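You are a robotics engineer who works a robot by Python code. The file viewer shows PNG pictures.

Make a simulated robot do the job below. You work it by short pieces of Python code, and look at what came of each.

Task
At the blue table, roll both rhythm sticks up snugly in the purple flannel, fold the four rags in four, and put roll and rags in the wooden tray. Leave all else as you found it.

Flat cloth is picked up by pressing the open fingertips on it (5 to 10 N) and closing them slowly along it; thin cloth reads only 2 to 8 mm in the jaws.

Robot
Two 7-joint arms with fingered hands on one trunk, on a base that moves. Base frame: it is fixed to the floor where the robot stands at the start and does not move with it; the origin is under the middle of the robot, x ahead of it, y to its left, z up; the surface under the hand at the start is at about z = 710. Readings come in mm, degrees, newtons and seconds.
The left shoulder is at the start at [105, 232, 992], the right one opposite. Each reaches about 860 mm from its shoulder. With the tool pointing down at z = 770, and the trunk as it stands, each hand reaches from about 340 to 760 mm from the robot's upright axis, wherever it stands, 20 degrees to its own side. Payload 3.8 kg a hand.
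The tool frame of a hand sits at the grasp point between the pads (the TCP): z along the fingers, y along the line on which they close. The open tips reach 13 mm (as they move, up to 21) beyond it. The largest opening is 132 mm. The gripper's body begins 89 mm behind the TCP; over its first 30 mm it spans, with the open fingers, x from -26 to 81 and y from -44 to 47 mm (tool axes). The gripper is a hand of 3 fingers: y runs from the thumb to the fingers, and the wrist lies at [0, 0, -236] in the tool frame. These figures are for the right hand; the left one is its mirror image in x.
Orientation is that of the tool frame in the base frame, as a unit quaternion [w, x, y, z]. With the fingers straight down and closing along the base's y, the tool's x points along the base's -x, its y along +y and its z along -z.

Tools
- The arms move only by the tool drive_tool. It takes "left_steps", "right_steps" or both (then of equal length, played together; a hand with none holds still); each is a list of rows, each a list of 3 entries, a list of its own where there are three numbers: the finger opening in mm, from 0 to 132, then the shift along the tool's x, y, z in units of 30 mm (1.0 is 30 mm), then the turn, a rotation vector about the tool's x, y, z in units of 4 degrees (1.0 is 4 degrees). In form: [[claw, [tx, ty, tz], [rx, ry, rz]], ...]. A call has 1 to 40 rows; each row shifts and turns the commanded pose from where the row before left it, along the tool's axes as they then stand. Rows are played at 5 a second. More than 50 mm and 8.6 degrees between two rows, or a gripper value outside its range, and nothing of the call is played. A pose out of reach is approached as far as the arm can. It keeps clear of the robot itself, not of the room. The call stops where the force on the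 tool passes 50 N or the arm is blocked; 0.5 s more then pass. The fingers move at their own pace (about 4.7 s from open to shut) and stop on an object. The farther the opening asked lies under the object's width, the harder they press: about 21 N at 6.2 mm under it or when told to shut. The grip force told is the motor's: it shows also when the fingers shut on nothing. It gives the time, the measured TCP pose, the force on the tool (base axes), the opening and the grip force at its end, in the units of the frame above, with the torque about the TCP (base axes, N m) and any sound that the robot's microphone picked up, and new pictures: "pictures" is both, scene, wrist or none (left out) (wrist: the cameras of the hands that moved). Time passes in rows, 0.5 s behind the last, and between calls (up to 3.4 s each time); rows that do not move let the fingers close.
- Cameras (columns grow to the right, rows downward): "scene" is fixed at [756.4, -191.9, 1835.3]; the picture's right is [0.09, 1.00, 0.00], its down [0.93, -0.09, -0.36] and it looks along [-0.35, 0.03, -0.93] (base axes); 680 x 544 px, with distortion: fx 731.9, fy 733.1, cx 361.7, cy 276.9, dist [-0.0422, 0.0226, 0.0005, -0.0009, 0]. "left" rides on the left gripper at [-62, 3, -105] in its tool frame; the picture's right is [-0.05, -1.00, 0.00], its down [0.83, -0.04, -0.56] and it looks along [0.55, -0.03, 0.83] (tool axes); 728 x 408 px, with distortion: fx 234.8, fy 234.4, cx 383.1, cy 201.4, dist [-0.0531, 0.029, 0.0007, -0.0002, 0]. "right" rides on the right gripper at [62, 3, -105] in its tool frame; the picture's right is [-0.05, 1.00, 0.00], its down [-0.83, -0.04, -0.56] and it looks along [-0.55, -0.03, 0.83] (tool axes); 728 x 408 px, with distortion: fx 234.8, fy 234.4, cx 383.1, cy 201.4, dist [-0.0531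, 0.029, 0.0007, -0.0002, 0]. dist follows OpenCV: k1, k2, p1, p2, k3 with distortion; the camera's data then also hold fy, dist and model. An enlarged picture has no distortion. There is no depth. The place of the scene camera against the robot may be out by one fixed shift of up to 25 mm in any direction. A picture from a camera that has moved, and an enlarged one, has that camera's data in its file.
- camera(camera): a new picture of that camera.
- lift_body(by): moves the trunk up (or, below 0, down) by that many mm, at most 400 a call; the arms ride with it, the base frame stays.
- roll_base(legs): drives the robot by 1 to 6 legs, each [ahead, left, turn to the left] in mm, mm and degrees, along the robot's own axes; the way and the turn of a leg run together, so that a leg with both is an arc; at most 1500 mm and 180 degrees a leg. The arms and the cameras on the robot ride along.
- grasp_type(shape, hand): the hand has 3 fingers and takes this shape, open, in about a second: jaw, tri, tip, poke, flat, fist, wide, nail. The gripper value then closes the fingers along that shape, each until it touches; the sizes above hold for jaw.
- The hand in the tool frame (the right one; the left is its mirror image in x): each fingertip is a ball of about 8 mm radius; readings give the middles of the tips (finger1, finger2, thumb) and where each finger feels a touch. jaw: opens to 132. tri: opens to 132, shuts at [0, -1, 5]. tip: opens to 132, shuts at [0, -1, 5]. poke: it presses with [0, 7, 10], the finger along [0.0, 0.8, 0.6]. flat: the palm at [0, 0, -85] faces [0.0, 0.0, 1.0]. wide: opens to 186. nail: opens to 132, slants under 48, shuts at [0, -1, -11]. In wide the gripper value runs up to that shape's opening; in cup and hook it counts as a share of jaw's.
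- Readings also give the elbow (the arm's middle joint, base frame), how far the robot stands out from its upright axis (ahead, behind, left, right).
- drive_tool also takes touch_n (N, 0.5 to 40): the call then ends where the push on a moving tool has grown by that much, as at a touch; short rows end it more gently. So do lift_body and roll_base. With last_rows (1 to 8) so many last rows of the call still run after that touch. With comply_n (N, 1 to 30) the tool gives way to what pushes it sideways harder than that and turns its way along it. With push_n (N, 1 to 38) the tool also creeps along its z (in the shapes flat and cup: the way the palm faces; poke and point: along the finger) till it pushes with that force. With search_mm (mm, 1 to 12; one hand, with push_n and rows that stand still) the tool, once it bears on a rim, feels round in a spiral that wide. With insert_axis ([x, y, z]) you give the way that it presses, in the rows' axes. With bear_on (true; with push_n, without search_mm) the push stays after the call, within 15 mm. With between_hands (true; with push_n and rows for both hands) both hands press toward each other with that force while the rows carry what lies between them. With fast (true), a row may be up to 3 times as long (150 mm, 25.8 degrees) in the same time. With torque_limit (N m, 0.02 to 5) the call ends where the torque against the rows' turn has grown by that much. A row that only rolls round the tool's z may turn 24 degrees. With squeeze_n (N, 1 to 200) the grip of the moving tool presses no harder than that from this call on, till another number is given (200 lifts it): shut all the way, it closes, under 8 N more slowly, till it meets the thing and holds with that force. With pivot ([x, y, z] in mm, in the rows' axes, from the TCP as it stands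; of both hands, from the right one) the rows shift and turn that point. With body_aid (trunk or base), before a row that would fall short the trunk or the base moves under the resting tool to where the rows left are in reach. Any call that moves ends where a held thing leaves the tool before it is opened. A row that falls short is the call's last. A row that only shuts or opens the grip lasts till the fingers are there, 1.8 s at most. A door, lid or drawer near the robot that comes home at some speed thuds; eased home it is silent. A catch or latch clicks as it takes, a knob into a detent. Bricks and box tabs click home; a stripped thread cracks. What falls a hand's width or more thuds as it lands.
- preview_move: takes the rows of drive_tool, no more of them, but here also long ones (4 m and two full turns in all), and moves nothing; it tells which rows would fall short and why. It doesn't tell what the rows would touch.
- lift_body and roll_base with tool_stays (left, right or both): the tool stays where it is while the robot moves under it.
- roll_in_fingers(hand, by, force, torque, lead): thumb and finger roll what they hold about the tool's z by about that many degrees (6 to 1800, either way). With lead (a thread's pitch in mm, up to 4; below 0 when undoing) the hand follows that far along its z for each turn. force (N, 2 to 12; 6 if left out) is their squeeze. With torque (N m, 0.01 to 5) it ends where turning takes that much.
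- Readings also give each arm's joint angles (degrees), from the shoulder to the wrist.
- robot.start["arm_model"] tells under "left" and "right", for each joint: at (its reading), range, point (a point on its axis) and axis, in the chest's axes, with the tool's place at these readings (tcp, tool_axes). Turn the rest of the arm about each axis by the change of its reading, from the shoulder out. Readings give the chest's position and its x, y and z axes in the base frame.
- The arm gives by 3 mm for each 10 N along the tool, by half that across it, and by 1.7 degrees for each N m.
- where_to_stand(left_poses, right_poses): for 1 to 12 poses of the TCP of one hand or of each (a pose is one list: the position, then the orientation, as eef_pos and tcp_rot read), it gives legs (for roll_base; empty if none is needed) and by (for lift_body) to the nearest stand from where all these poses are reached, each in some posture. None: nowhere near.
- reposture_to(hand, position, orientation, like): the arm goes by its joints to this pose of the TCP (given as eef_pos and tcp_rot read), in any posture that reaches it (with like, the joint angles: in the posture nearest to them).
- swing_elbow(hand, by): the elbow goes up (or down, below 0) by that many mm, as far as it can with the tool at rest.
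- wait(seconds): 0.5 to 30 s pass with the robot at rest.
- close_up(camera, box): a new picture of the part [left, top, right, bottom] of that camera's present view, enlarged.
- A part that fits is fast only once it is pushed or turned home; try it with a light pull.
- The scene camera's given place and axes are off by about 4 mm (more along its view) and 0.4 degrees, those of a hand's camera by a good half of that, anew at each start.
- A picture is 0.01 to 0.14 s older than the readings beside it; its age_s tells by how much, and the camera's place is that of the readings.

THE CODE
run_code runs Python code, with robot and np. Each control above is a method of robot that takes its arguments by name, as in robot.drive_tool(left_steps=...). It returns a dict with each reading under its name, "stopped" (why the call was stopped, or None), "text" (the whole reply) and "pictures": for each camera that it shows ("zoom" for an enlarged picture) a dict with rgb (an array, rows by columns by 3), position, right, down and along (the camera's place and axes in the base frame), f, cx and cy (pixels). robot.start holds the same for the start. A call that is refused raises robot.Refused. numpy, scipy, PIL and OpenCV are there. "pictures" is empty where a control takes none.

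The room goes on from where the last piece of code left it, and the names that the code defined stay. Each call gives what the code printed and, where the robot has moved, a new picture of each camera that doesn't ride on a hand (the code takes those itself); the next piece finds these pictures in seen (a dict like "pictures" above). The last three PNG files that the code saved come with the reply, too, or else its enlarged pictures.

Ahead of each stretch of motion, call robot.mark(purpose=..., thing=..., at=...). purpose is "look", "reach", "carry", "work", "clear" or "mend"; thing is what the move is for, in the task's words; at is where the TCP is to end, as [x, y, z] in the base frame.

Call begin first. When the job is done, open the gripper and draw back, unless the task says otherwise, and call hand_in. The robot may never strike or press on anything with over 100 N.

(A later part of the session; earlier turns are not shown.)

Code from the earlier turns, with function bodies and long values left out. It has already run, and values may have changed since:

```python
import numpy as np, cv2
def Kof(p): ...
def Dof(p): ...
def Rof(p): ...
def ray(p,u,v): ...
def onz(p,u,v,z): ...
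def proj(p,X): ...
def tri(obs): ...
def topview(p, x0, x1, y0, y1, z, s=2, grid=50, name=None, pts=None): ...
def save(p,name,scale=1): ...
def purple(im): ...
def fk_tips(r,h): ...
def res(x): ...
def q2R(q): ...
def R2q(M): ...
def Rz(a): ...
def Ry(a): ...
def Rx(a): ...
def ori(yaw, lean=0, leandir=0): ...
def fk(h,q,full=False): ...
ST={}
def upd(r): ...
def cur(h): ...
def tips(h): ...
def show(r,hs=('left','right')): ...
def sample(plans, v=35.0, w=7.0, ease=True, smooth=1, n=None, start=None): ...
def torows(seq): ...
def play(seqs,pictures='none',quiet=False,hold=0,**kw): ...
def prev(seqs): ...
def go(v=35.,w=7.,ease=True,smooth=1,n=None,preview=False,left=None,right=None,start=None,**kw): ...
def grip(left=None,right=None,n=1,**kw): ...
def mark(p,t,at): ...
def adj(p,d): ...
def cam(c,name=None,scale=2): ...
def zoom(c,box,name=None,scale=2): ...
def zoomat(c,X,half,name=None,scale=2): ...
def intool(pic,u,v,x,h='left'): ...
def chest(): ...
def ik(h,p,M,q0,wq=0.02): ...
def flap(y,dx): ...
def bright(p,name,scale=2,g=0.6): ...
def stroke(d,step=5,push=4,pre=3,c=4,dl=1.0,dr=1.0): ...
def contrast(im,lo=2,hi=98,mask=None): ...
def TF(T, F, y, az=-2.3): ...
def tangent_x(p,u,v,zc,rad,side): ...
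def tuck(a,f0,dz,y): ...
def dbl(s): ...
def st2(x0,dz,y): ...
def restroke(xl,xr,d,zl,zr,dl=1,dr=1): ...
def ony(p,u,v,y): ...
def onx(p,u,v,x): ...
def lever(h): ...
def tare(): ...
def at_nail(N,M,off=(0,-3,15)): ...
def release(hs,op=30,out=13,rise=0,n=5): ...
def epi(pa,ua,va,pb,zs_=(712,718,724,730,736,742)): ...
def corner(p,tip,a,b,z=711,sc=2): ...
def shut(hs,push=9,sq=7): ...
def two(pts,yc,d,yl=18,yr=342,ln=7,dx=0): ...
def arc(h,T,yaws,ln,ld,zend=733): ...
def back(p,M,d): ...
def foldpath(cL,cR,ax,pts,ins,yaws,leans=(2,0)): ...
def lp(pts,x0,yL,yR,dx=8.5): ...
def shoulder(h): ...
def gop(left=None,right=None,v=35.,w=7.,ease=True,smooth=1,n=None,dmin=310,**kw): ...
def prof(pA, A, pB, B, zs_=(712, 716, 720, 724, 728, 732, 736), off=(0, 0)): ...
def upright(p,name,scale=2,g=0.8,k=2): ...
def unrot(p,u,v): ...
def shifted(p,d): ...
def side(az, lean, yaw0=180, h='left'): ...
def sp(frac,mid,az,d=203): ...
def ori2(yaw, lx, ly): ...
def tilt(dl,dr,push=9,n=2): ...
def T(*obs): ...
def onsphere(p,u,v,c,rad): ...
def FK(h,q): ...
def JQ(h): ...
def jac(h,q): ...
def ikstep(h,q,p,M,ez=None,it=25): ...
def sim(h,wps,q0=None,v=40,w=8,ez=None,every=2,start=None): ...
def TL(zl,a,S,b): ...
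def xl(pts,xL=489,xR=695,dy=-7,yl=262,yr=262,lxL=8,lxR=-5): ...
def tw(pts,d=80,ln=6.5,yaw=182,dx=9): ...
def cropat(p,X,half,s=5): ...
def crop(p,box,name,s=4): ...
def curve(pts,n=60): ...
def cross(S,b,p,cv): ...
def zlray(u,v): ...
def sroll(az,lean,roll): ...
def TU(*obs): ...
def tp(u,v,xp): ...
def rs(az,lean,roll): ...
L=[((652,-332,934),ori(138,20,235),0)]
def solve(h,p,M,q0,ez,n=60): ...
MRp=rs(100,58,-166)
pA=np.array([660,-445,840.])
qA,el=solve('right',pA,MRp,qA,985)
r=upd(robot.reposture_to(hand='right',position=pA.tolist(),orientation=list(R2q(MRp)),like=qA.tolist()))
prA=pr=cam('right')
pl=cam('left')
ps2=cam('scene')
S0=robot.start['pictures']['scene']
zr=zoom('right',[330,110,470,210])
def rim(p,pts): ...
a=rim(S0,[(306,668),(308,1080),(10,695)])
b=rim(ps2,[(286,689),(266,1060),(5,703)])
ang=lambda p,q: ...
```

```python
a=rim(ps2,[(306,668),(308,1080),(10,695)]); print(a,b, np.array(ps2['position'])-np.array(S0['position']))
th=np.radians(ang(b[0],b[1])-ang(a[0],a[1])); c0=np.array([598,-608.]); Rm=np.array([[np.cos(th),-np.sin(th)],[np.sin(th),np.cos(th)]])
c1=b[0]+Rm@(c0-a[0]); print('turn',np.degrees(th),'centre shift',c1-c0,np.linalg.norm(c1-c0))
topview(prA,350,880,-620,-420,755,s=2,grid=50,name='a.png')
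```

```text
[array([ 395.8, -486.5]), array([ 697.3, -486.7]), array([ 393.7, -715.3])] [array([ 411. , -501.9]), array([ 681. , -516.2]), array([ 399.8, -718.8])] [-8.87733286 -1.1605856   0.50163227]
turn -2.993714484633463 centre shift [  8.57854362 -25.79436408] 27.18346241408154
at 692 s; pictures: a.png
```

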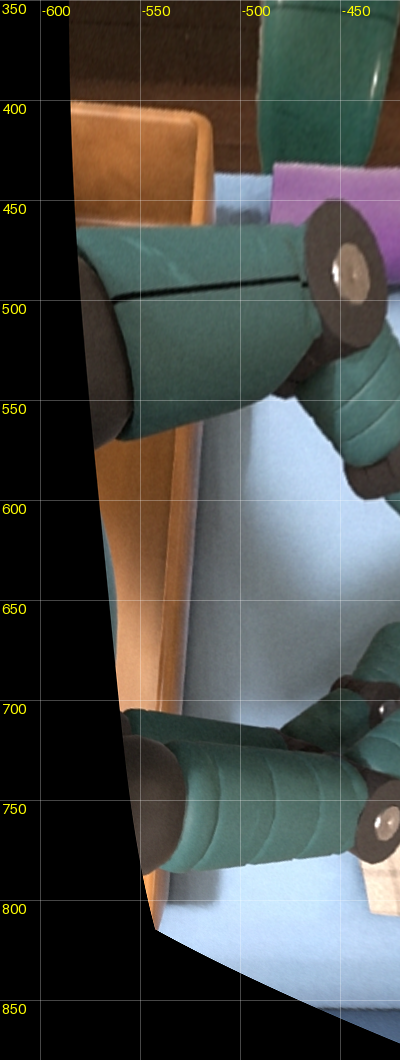

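```python
zA=zr
for z in (728,734,740,746,752): print(onz(zA,750/2,635/2,z).round(1))
G=onz(zA,750/2,635/2,738)
pP=G+np.array([0,0,13.])+np.array([-2,12,0]); p1=pP-MRp[:,2]*45
print(pP,p1)
sim('right',[(p1,MRp,22)],every=2)
mark('reach','green rag corner',p1.tolist())
r=gop(right=[(p1,MRp,22)],v=18,w=7,touch_n=8)
print(ST['right_elbow'])
pr=cam('right'); upright(pr,'a.png',k=0)
zr=zoom('right',[310,100,470,220]); bright(zr,'b.png',2,0.7)
```

```text
[ 652.  -390.2  728. ]
[ 653.  -393.2  734. ]
[ 654.  -396.2  740. ]
[ 655.  -399.3  746. ]
[ 656.  -402.3  752. ]
[ 651.69782487 -383.2399036   751.        ] [ 658.32461517 -420.8222989   774.84636689]
0 [  59   56  -38   86  -60   70 -153] elbow [ 433. -784.  980.] margin 18 j 7
2 [  57   51  -41   82  -62   68 -157] elbow [ 433. -766.  955.] margin 14 j 7
3 [  57   49  -42   80  -63   67 -159] elbow [ 434. -759.  948.] margin 13 j 7
t 695.0 stopped: None
  right [ 658.2 -420.3  775.3] yaw 2.6 z [-0.15  0.83 -0.53] F [-0.1, -0.8, 0.4] gap 22.3 gf 0.0 q [57, 49, -41, 80, -64, 67, -159]
  | right joints allow a turn about the tool's z of: [360.0, -10.0]
  | stops so far: 2
[433.2, -757.9, 947.0]
at 695 s; pictures: scene, a.png, b.png
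```

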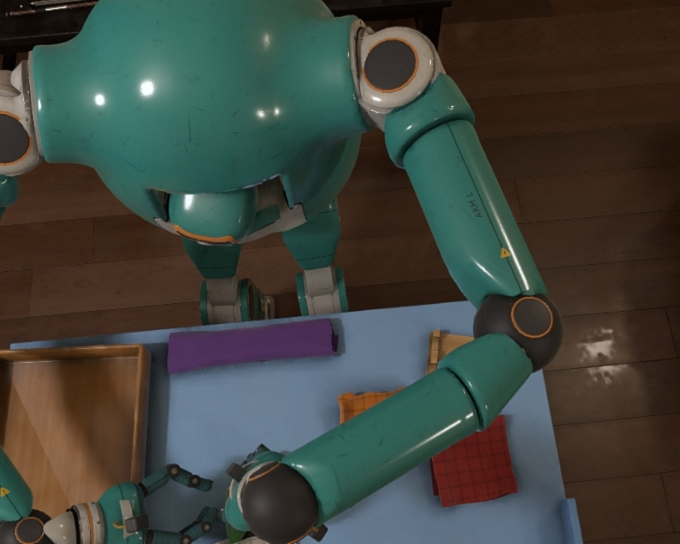

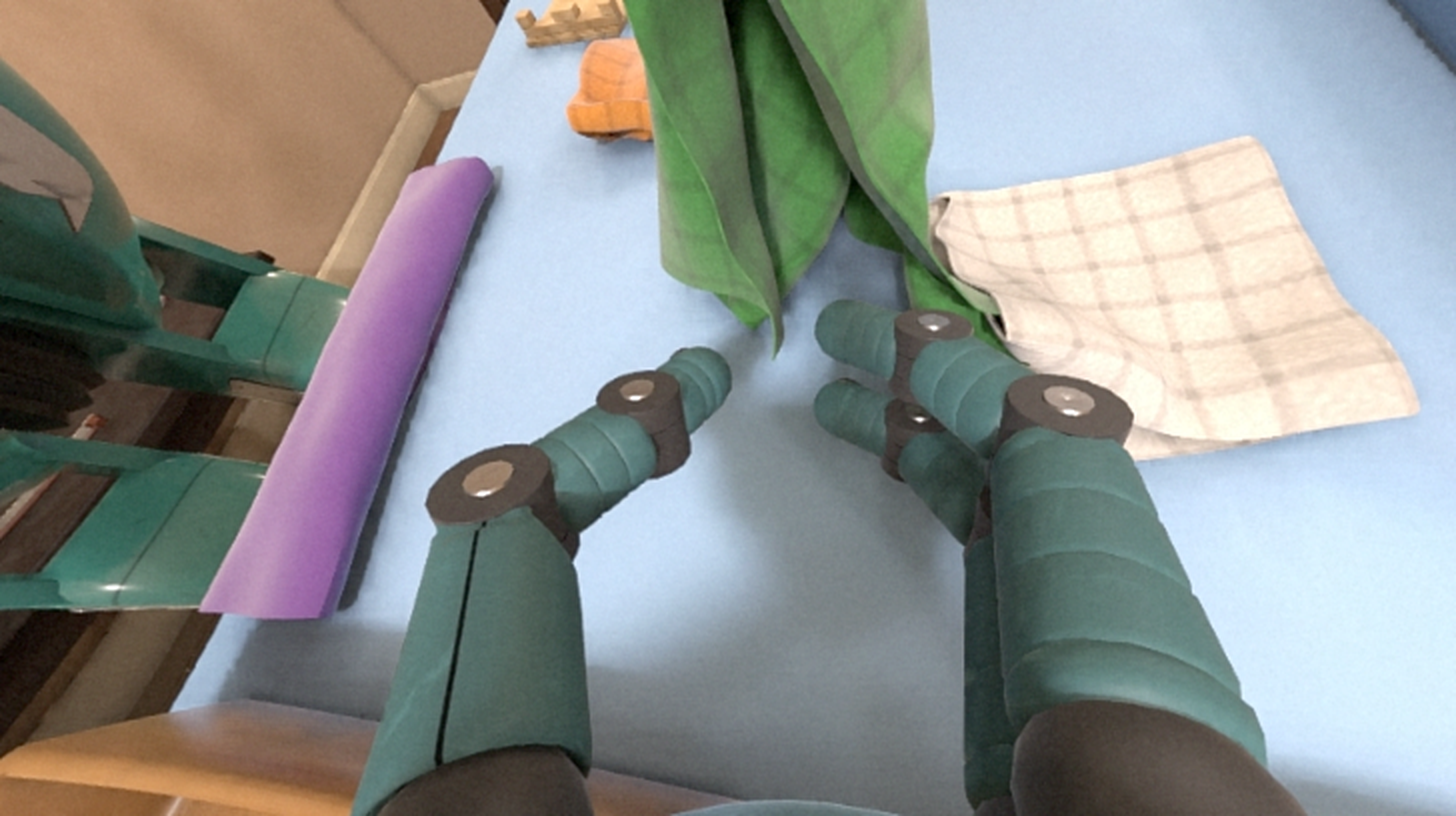

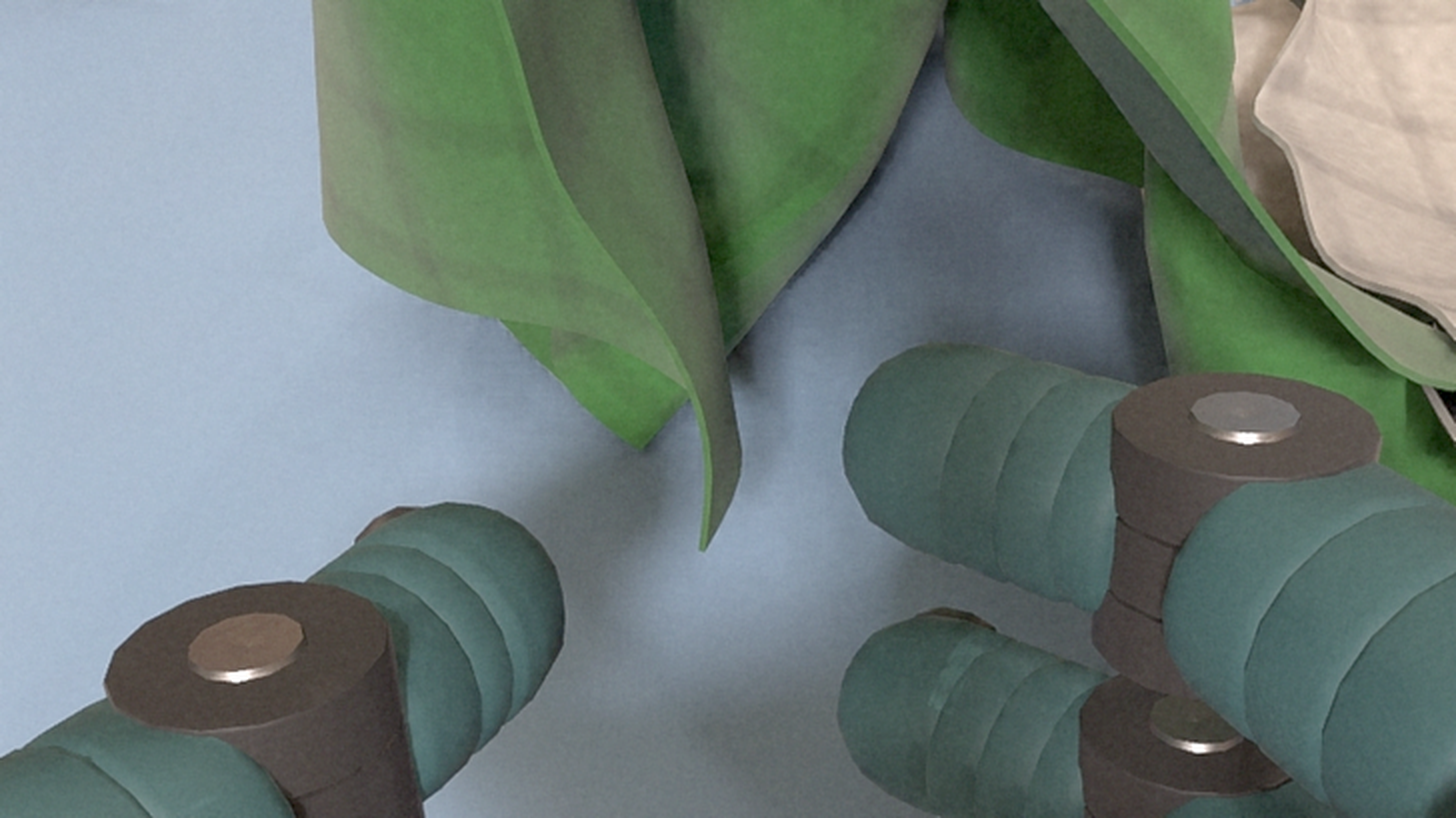

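```python
print(T((zA,750,635),(zr,703,550)), 'A',T((zA,660,538),(zr,642,450)))
zB=zr
p2=p1+MRp[:,2]*20
r=gop(right=[(p2,MRp,22)],v=10,w=7)
zr=zoom('right',[310,100,470,220]); bright(zr,'b.png',2,0.7)
```

```text
(array([ 657.8, -408.9,  764. ]), [0.6, 0.6]) A (array([ 636.1, -364.2,  710.1]), [0.1, 0.1])
t 696.1 stopped: None
  right [ 655.1 -403.9  763.7] yaw 2.4 z [-0.15  0.83 -0.53] F [-0.1, -0.9, 0.4] gap 22.3 gf 0.0 q [57, 47, -42, 80, -65, 65, -158]
  | right joints allow a turn about the tool's z of: [360.0, -10.0]
  | stops so far: 2
at 696 s; pictures: scene, b.png
```

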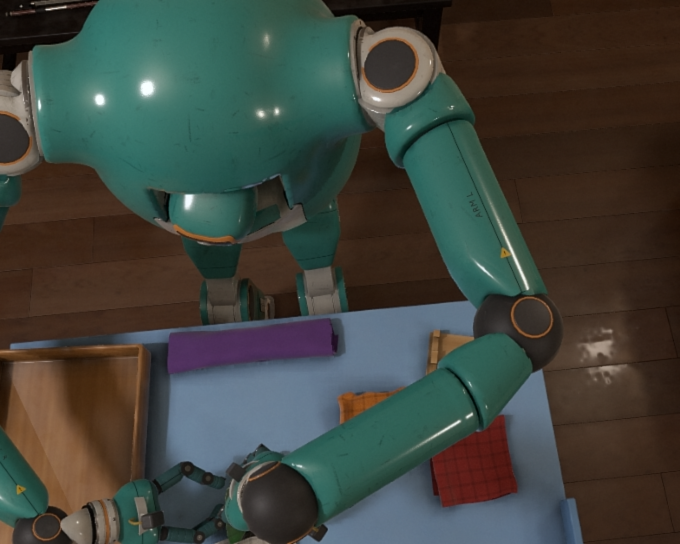

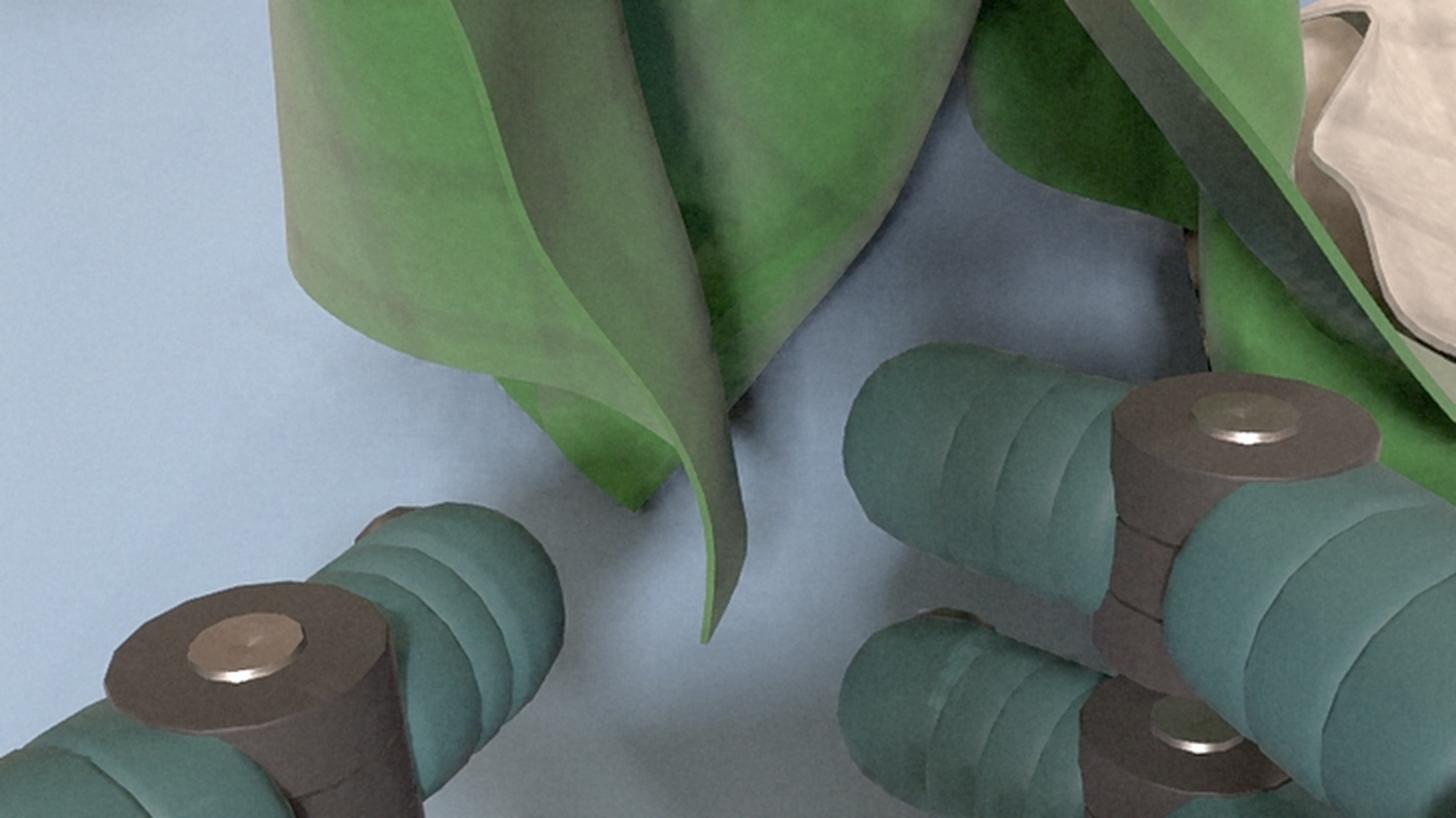

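```python
zC=zr; p,M=cur('right')
for nm,obs in dict(tipBC=[(zB,703,550),(zC,706,642)],tipAC=[(zA,750,635),(zC,706,642)],tipABC=[(zA,750,635),(zB,703,550),(zC,706,642)],A=[(zB,642,450),(zC,637,512)],low=[(zB,741,465),(zC,747,540)],up=[(zB,690,390),(zC,680,445)],up2=[(zB,563,190),(zC,540,245)],fold=[(zB,325,228),(zC,291,268)]).items():
    X,e=T(*obs); print(nm,X,e,(M.T@(X-p)).round(1))
```

```text
tipBC [ 651.4 -395.6  738.7] [0.0, 0.0] [-16.5   1.8  20.8]
tipAC [ 658.4 -409.4  767. ] [0.4, 0.4] [ 0.2  2.3 -6.8]
tipABC [ 656.5 -405.7  758.6] [0.6, 0.8, 0.7] [-5.   2.3  1. ]
A [ 635.8 -363.8  709.4] [0.1, 0.1] [-25.4  -6.2  65.2]
low [ 653.5 -380.3  729.6] [0.0, 0.0] [-15.3   6.3  38.1]
up [ 642.3 -357.3  712.4] [0.7, 0.7] [-18.4  -0.2  68. ]
up2 [ 645.9 -375.6  772.7] [0.3, 0.3] [21.6 -9.7 20.1]
fold [ 597.1 -336.3  729.4] [0.1, 0.1] [  0.5 -47.   83.1]
at 696 s; pictures: none, as the robot has not moved
```

```python
p3=p+M@np.array([-3,1,29.])
mark('reach','green rag corner',p3.tolist())
r=gop(right=[(p3,MRp,22)],v=10,w=7,touch_n=6)
zr=zoom('right',[310,120,470,240]); bright(zr,'b.png',2,0.7)
```

```text
t 697.7 stopped: None
  right [ 651.4 -381.6  745.4] yaw 2.7 z [-0.15  0.84 -0.52] F [0.2, -1.1, 0.3] gap 22.3 gf 0.0 q [57, 43, -44, 78, -66, 64, -159]
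  | right joints allow a turn about the tool's z of: [360.0, -10.0]
  | stops so far: 2
at 698 s; pictures: scene, b.png
```

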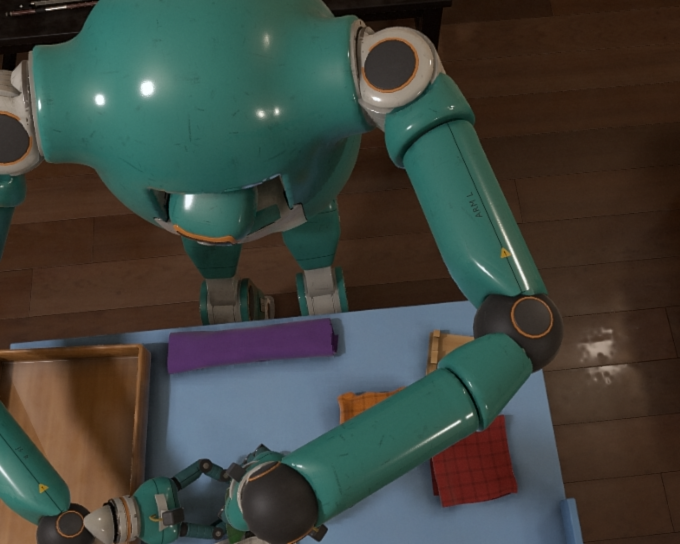

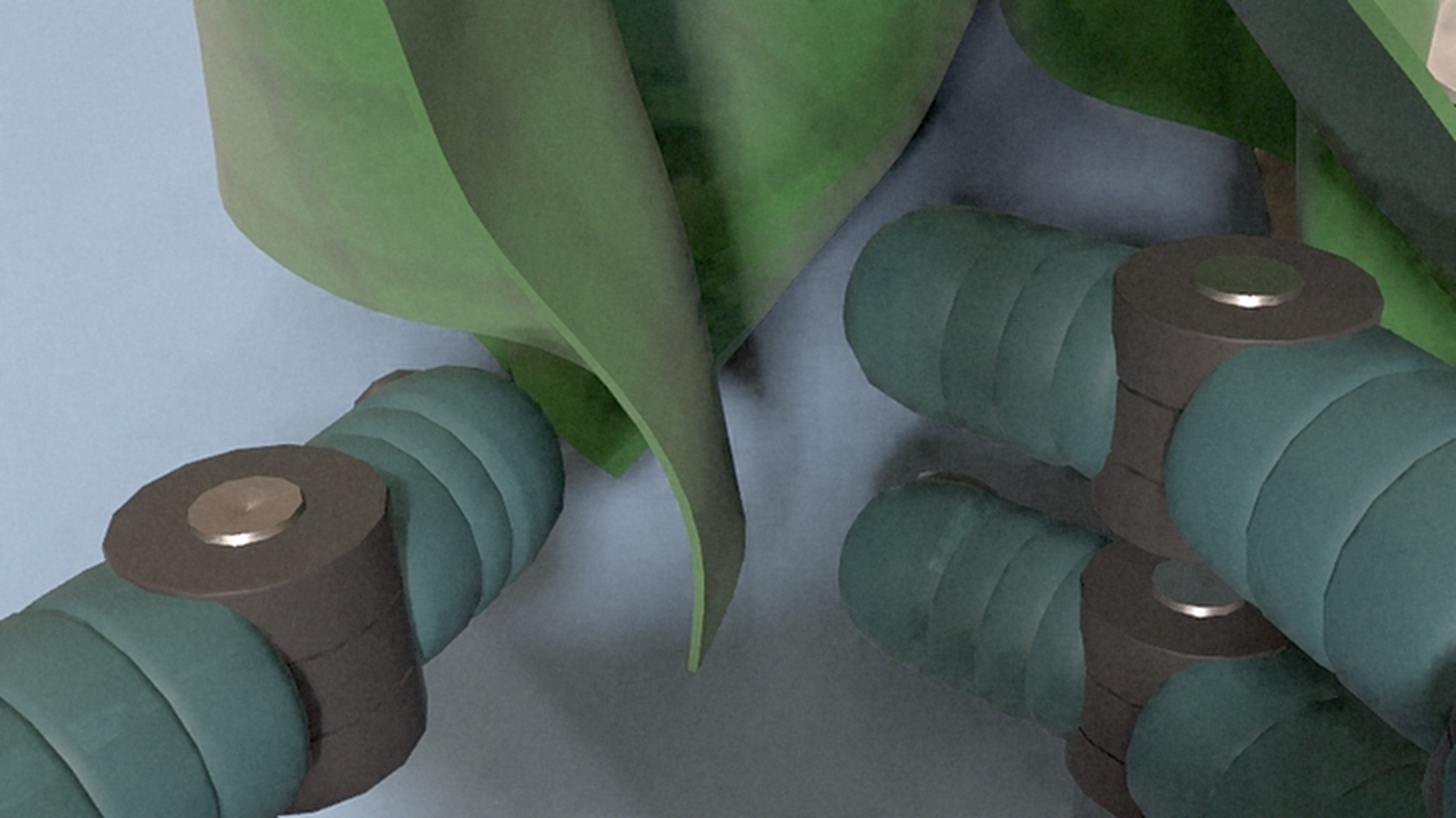

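```python
zD=zr; p,M=cur('right')
for nm,obs in dict(tip=[(zC,706,642),(zD,693,670)],tip2=[(zB,703,550),(zD,693,670)],up2=[(zC,540,245),(zD,470,205)]).items():
    X,e=T(*obs); print(nm,X,e,(M.T@(X-p)).round(1))
X,e=T((zB,703,550),(zD,693,670)); d=M.T@(X-p)
if -14<d[2]<-4 and -19<d[0]<-8:
    r=grip(right=0,n=1,squeeze_n=8)
    zr=zoom('right',[310,120,470,240]); bright(zr,'b.png',2,0.7)
    pr=cam('right'); upright(pr,'a.png',k=0)
```

```text
tip [ 651.2 -395.6  738.7] [0.2, 0.2] [-13.2   0.6  -8.2]
tip2 [ 651.2 -395.5  738.6] [0.2, 0.2] [-13.2   0.6  -8.1]
up2 [ 648.4 -381.7  780.4] [0.2, 0.2] [ 28.4 -10.3 -17.9]
t 699.7 stopped: None
  right [ 651.5 -381.7  745.7] yaw 2.6 z [-0.15  0.84 -0.52] F [0.1, -1.2, 0.6] gap 0.0 gf 8.0 q [57, 43, -44, 78, -66, 64, -159]
  | left_mean force: [0.64, -0.32, -0.14]
  | right_mean force: [0.13, -1.09, 0.39]
  | right joints allow a turn about the tool's z of: [360.0, -10.0]
  | stops so far: 2
at 700 s; pictures: scene, b.png, a.png
```

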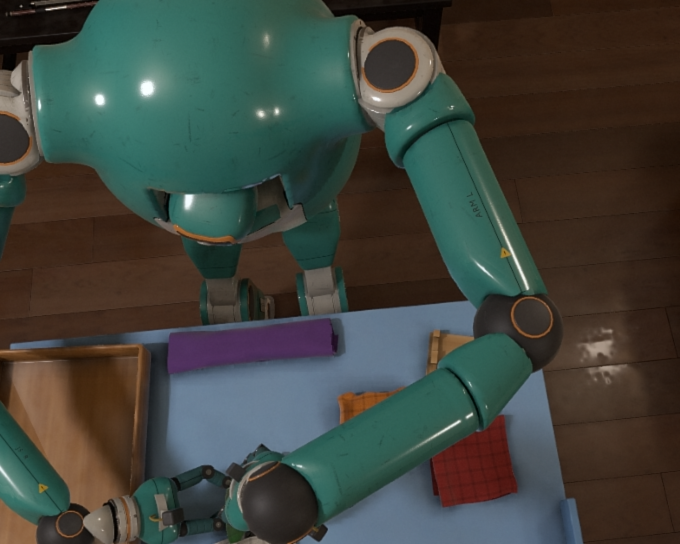

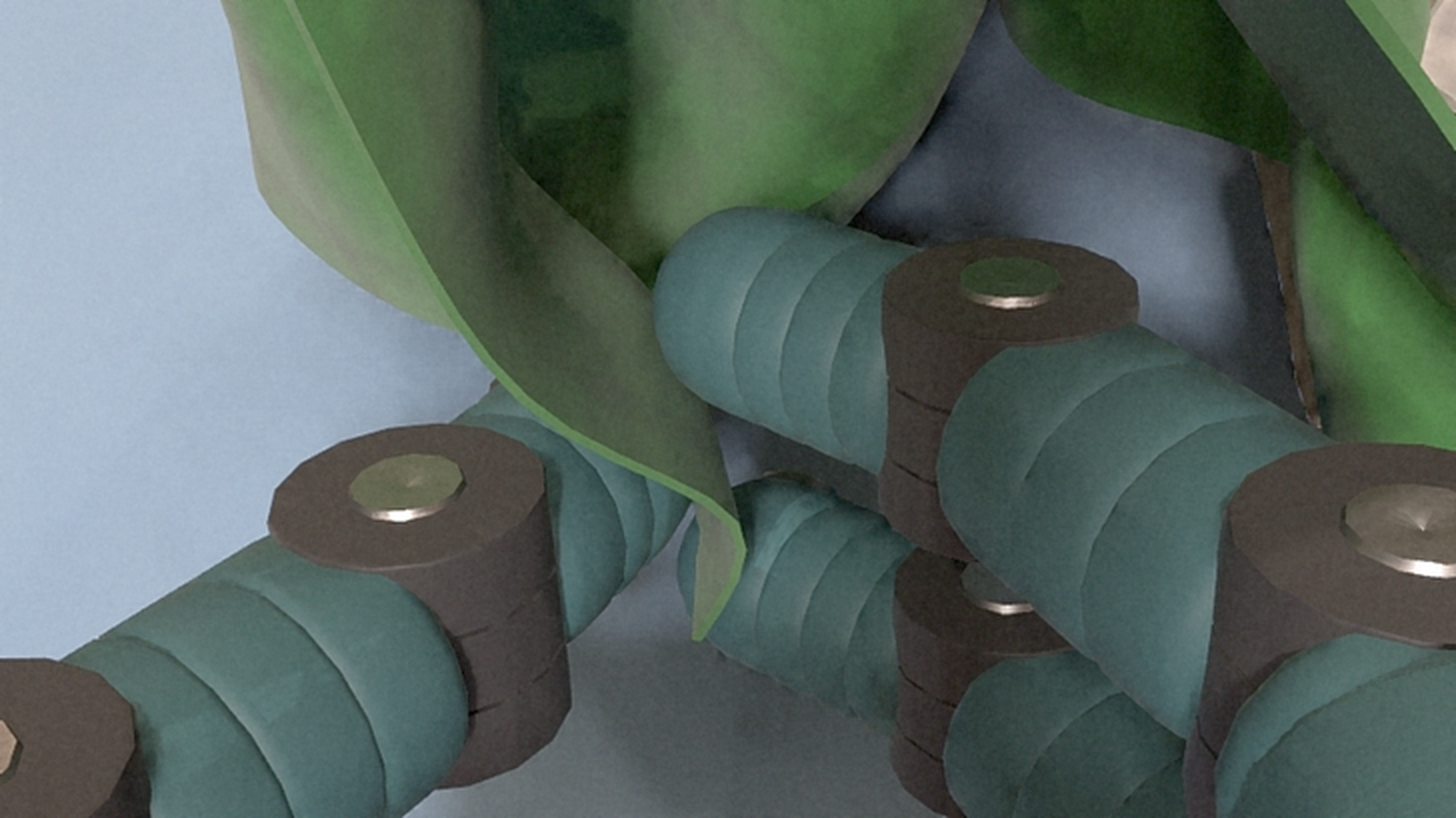

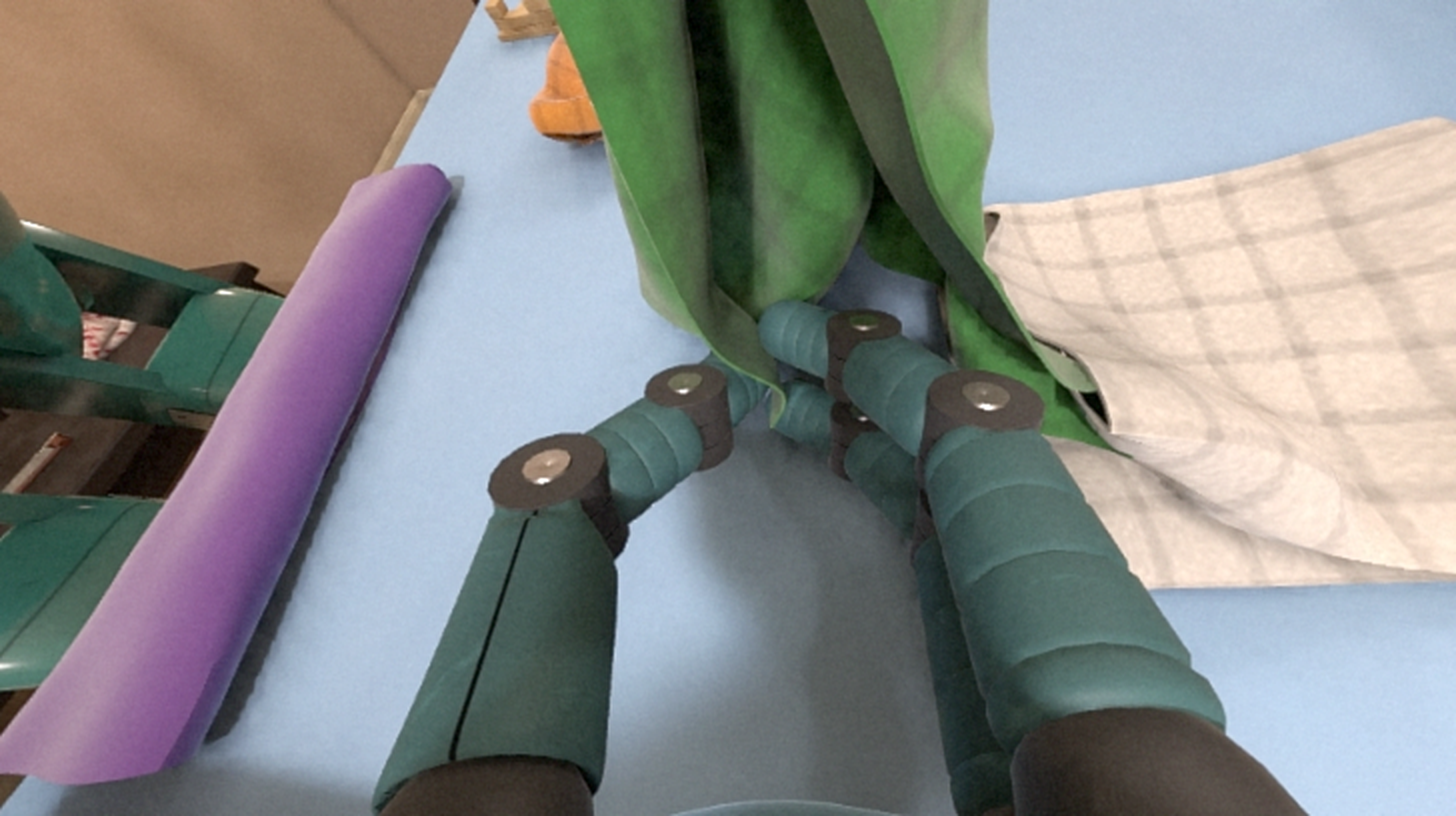

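```python
R=[((628,-398,790),rs(78,49,-175),0),((565,-400,868),rs(38,27,-182),0),((515,-392,930),ori2(257,3,6),0)]
L=[((664,-343,935),ori(175,15,270),0),((684,-365,936),ori(218,8,310),0),((700,-380,936),ori2(257,4,4),0)]
qe=sim('right',R,every=3); sim('left',L,every=3)
s=sample({'left':L,'right':R},25,8,True,1,None)
print([round(np.linalg.norm(a[0]-b[0])) for a,b in zip(s['left'],s['right'])])
cl=lambda a: a[0]+a[1]@np.array([-66,3,-105]); cr=lambda a: a[0]+a[1]@np.array([66,3,-105])
print('cams',[round(np.linalg.norm(cl(a)-cr(b))) for a,b in zip(s['left'],s['right'])])
go(left=L,right=R,v=25,w=8,preview=True)
```

```text
0 [  57   43  -44   78  -67   64 -159] elbow [ 437. -733.  927.] margin 13 j 7
3 [  54   60  -48  110  -92   42 -119] elbow [ 407. -803.  975.] margin 33 j 4
6 [  59   61  -48  132 -124   64  -65] elbow [ 424. -800.  995.] margin 12 j 4
9 [  71   51  -48  139 -124   95  -33] elbow [ 479. -744. 1000.] margin 4 j 4
12 [  76   43  -44  136 -112  108   -8] elbow [ 505. -703. 1002.] margin 6 j 6
15 [  78   38  -39  132 -100  116   17] elbow [ 518. -673. 1004.] margin -1 j 6
16 [ 79  37 -38 131 -98 117  21] elbow [ 520. -669. 1006.] margin -2 j 6
0 [ 101   42  -62   86  103  -88 -156] elbow [ 549.  -10. 1115.] margin 16 j 7
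3 [ 102   43  -64   91   99  -84 -134] elbow [ 548.   -5. 1123.] margin 31 j 6
6 [ 104   43  -67   94   94  -82 -108] elbow [ 550.  -12. 1135.] margin 33 j 6
9 [108  39 -70  91  91 -83 -83] elbow [ 555.  -36. 1146.] margin 31 j 6
12 [111  34 -72  85  90 -87 -61] elbow [ 559.  -69. 1156.] margin 28 j 6
15 [114  28 -75  77  90 -91 -41] elbow [ 560. -105. 1162.] margin 24 j 6
17 [115  25 -76  71  90 -93 -32] elbow [ 558. -125. 1164.] margin 21 j 6
[195, 189, 183, 175, 168, 161, 153, 145, 140, 137, 138, 141, 145, 149, 154, 160, 166, 174, 180, 185]
cams [240, 238, 236, 232, 227, 219, 206, 188, 170, 151, 132, 114, 103, 94, 86, 80, 75, 72, 70, 71]
preview: every row is in reach
left fingertips at the last pose, as now bent (base frame): [[687.0, -382.0, 929.0], [710.0, -390.0, 931.0], [701.0, -372.0, 932.0]]
right fingertips at the last pose, as now bent (base frame): [[526.0, -398.0, 923.0], [503.0, -392.0, 923.0], [518.0, -382.0, 925.0]]
at 700 s; pictures: scene
```

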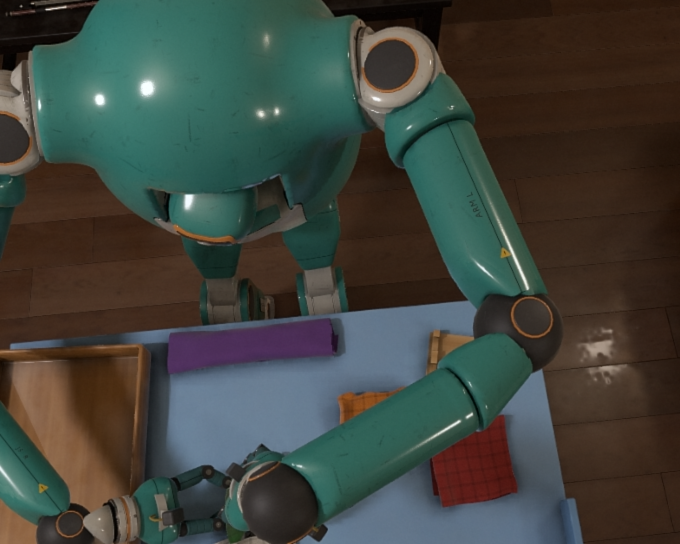

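```python
R=[((630,-398,790),rs(78,47,-175),0),((570,-398,868),rs(40,21,-182),0),((515,-392,930),ori2(257,2,8),0)]
L=[((664,-343,935),ori(175,15,270),0),((686,-365,936),ori(218,8,310),0),((700,-380,936),ori2(257,4,6),0)]
mark('work','green rag',[515,-392,930])
r=gop(left=L,right=R,v=22,w=8)
print(ST['left_elbow'],ST['right_elbow'])
pl=cam('left'); upright(pl,'a.png')
pr=cam('right'); bright(pr,'b.png',2,0.8)
ps=cam('scene'); bright(ps,'c.png',2)
```

```text
t 704.0 stopped: None
  left [ 699.5 -380.5  936.4] yaw -103.0 z [ 0.07  0.1  -0.99] F [0.2, -0.7, 0.1] gap 0.0 gf 8.8 q [116, 24, -77, 70, 91, -94, -33]
  right [ 514.8 -391.3  930.7] yaw -103.2 z [ 0.04  0.14 -0.99] F [0.0, -0.6, 0.3] gap 0.0 gf 7.6 q [91, 50, -52, 132, -91, 98, 22]
  | left joints allow a turn about the tool's z of: [140.0, -200.0]
  | right joints allow a turn about the tool's z of: [150.0, -190.0]
  | stops so far: 2
[558.0, -133.9, 1167.1] [525.9, -711.2, 1086.9]
at 704 s; pictures: scene, a.png, b.png, c.png
```

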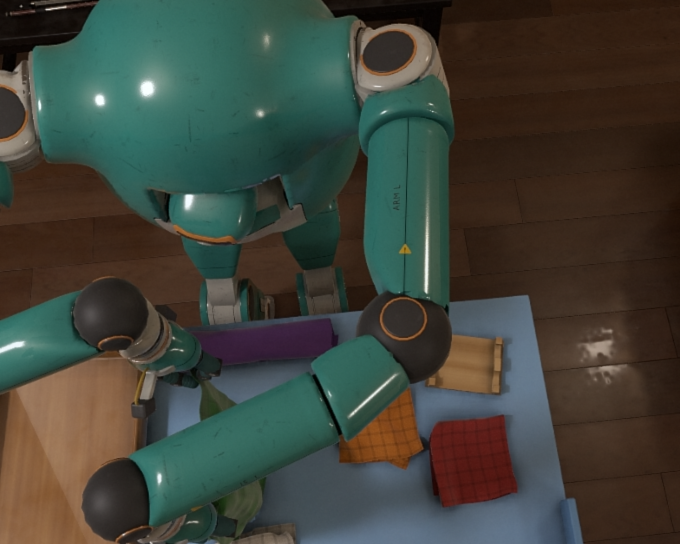

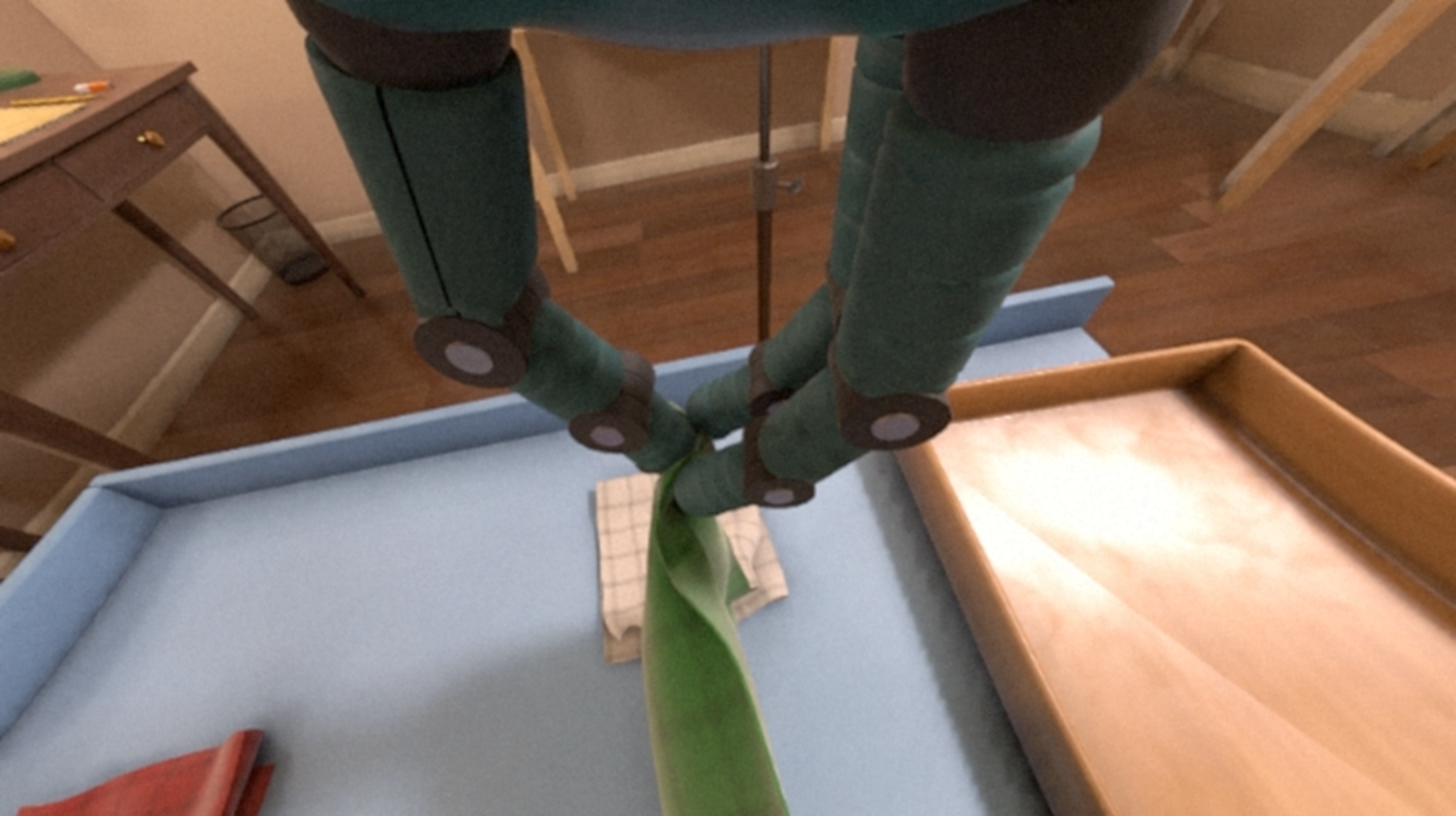

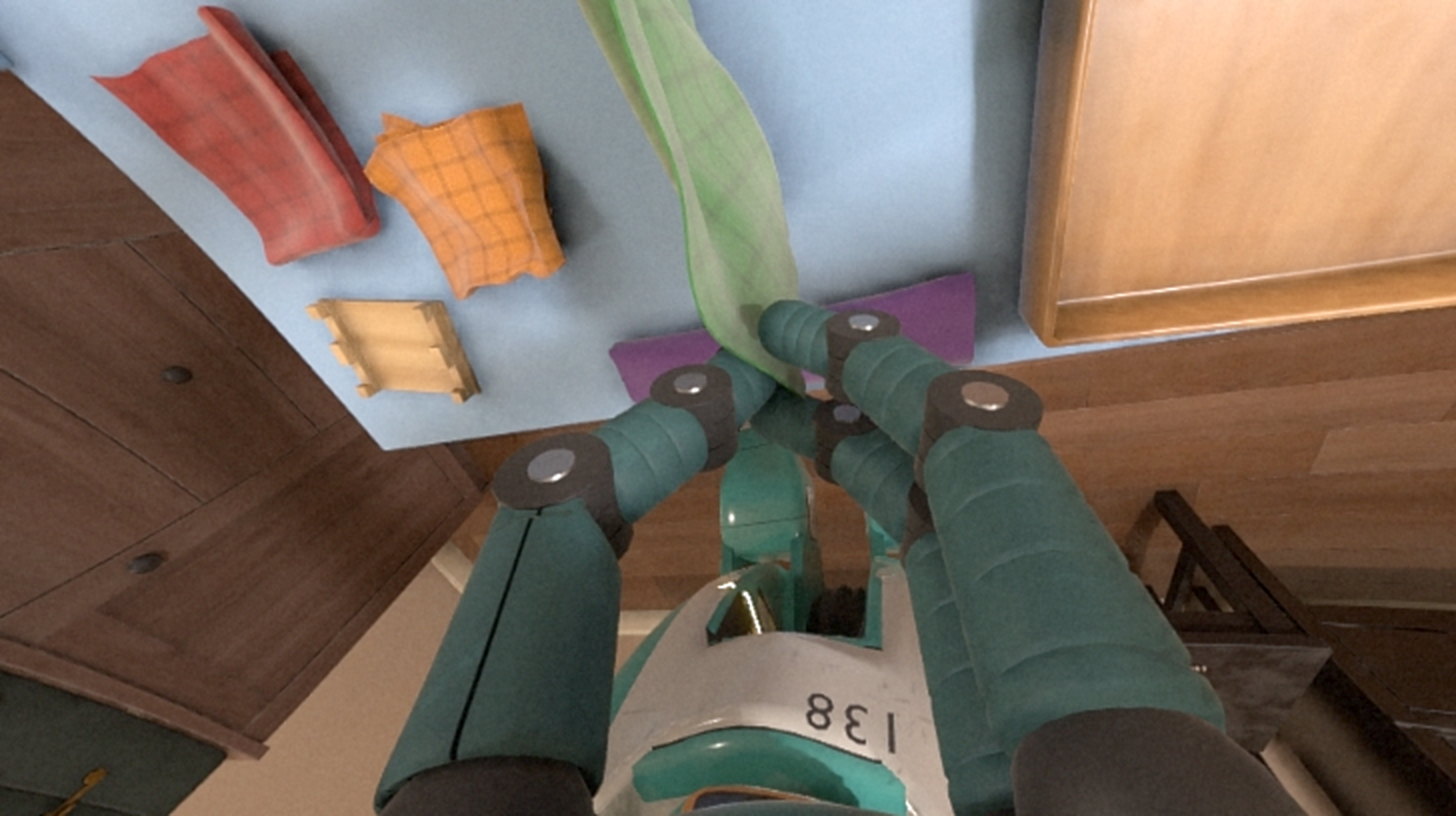

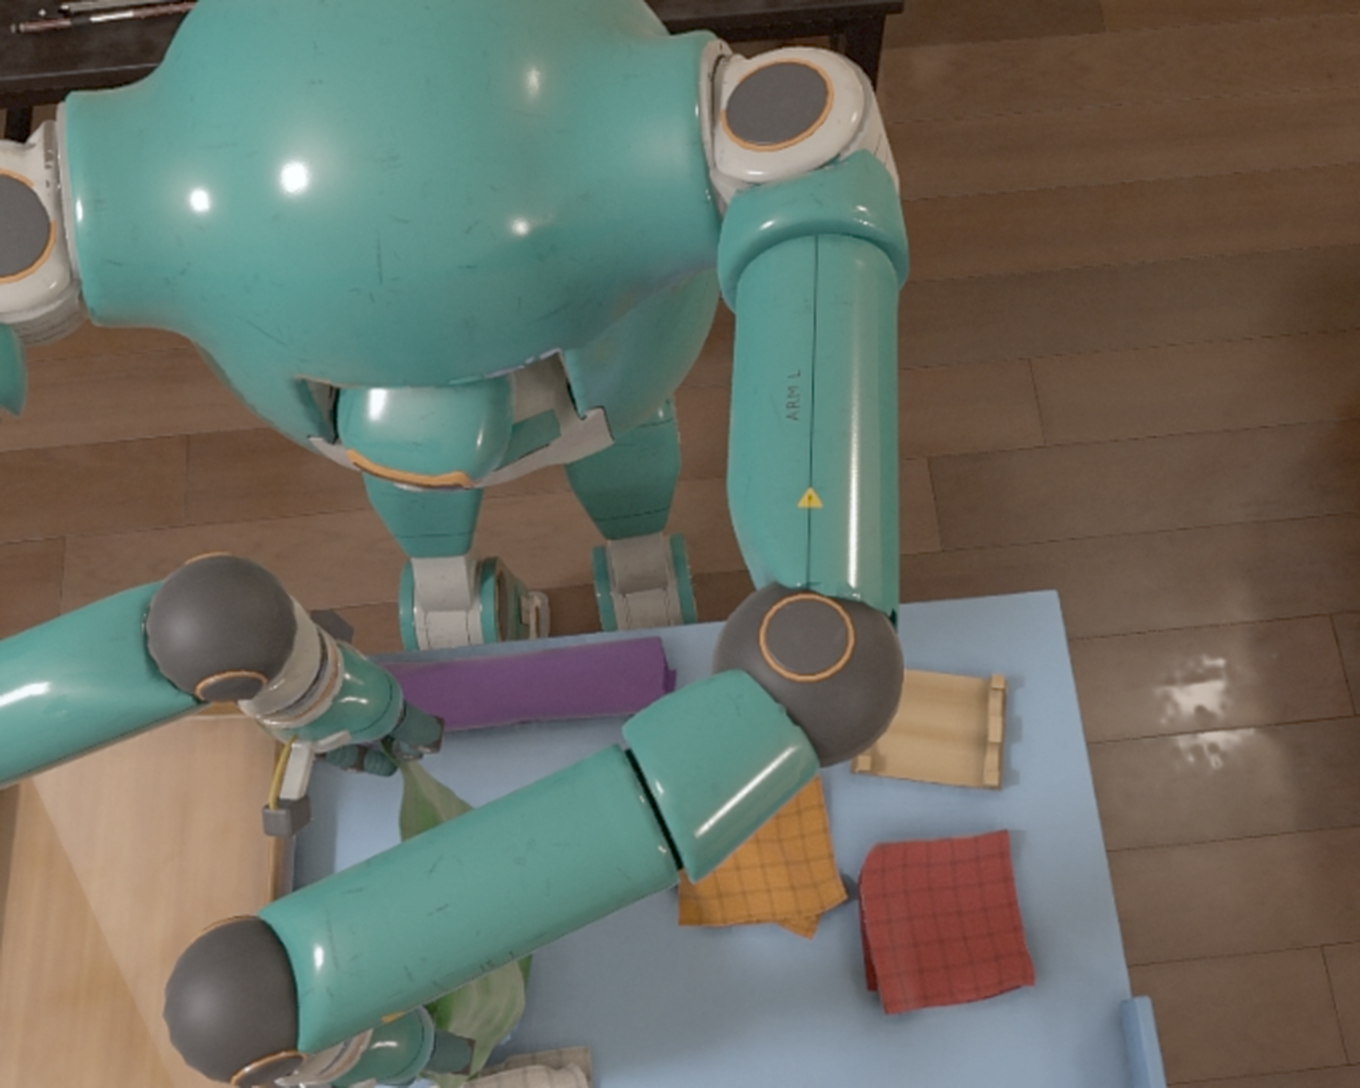

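```python
zl=zoom('left',[320,90,440,210]); upright(zl,'a.png',g=0.6)
zr=zoom('right',[320,120,440,230]); bright(zr,'b.png',2,0.7)
zl2=zoom('left',[320,50,440,140]); upright(zl2,'c.png',g=0.7)
print(ST['left_fingertips'],ST['right_fingertips'])
```

```text
[[-11.4, 5.1, 7.4], [11.5, 6.2, 6.4], [0.1, -7.1, 5.8]] [[11.6, 5.1, 6.4], [-11.8, 0.2, 4.2], [-0.4, -7.6, 5.2]]
at 704 s; pictures: a.png, b.png, c.png
```

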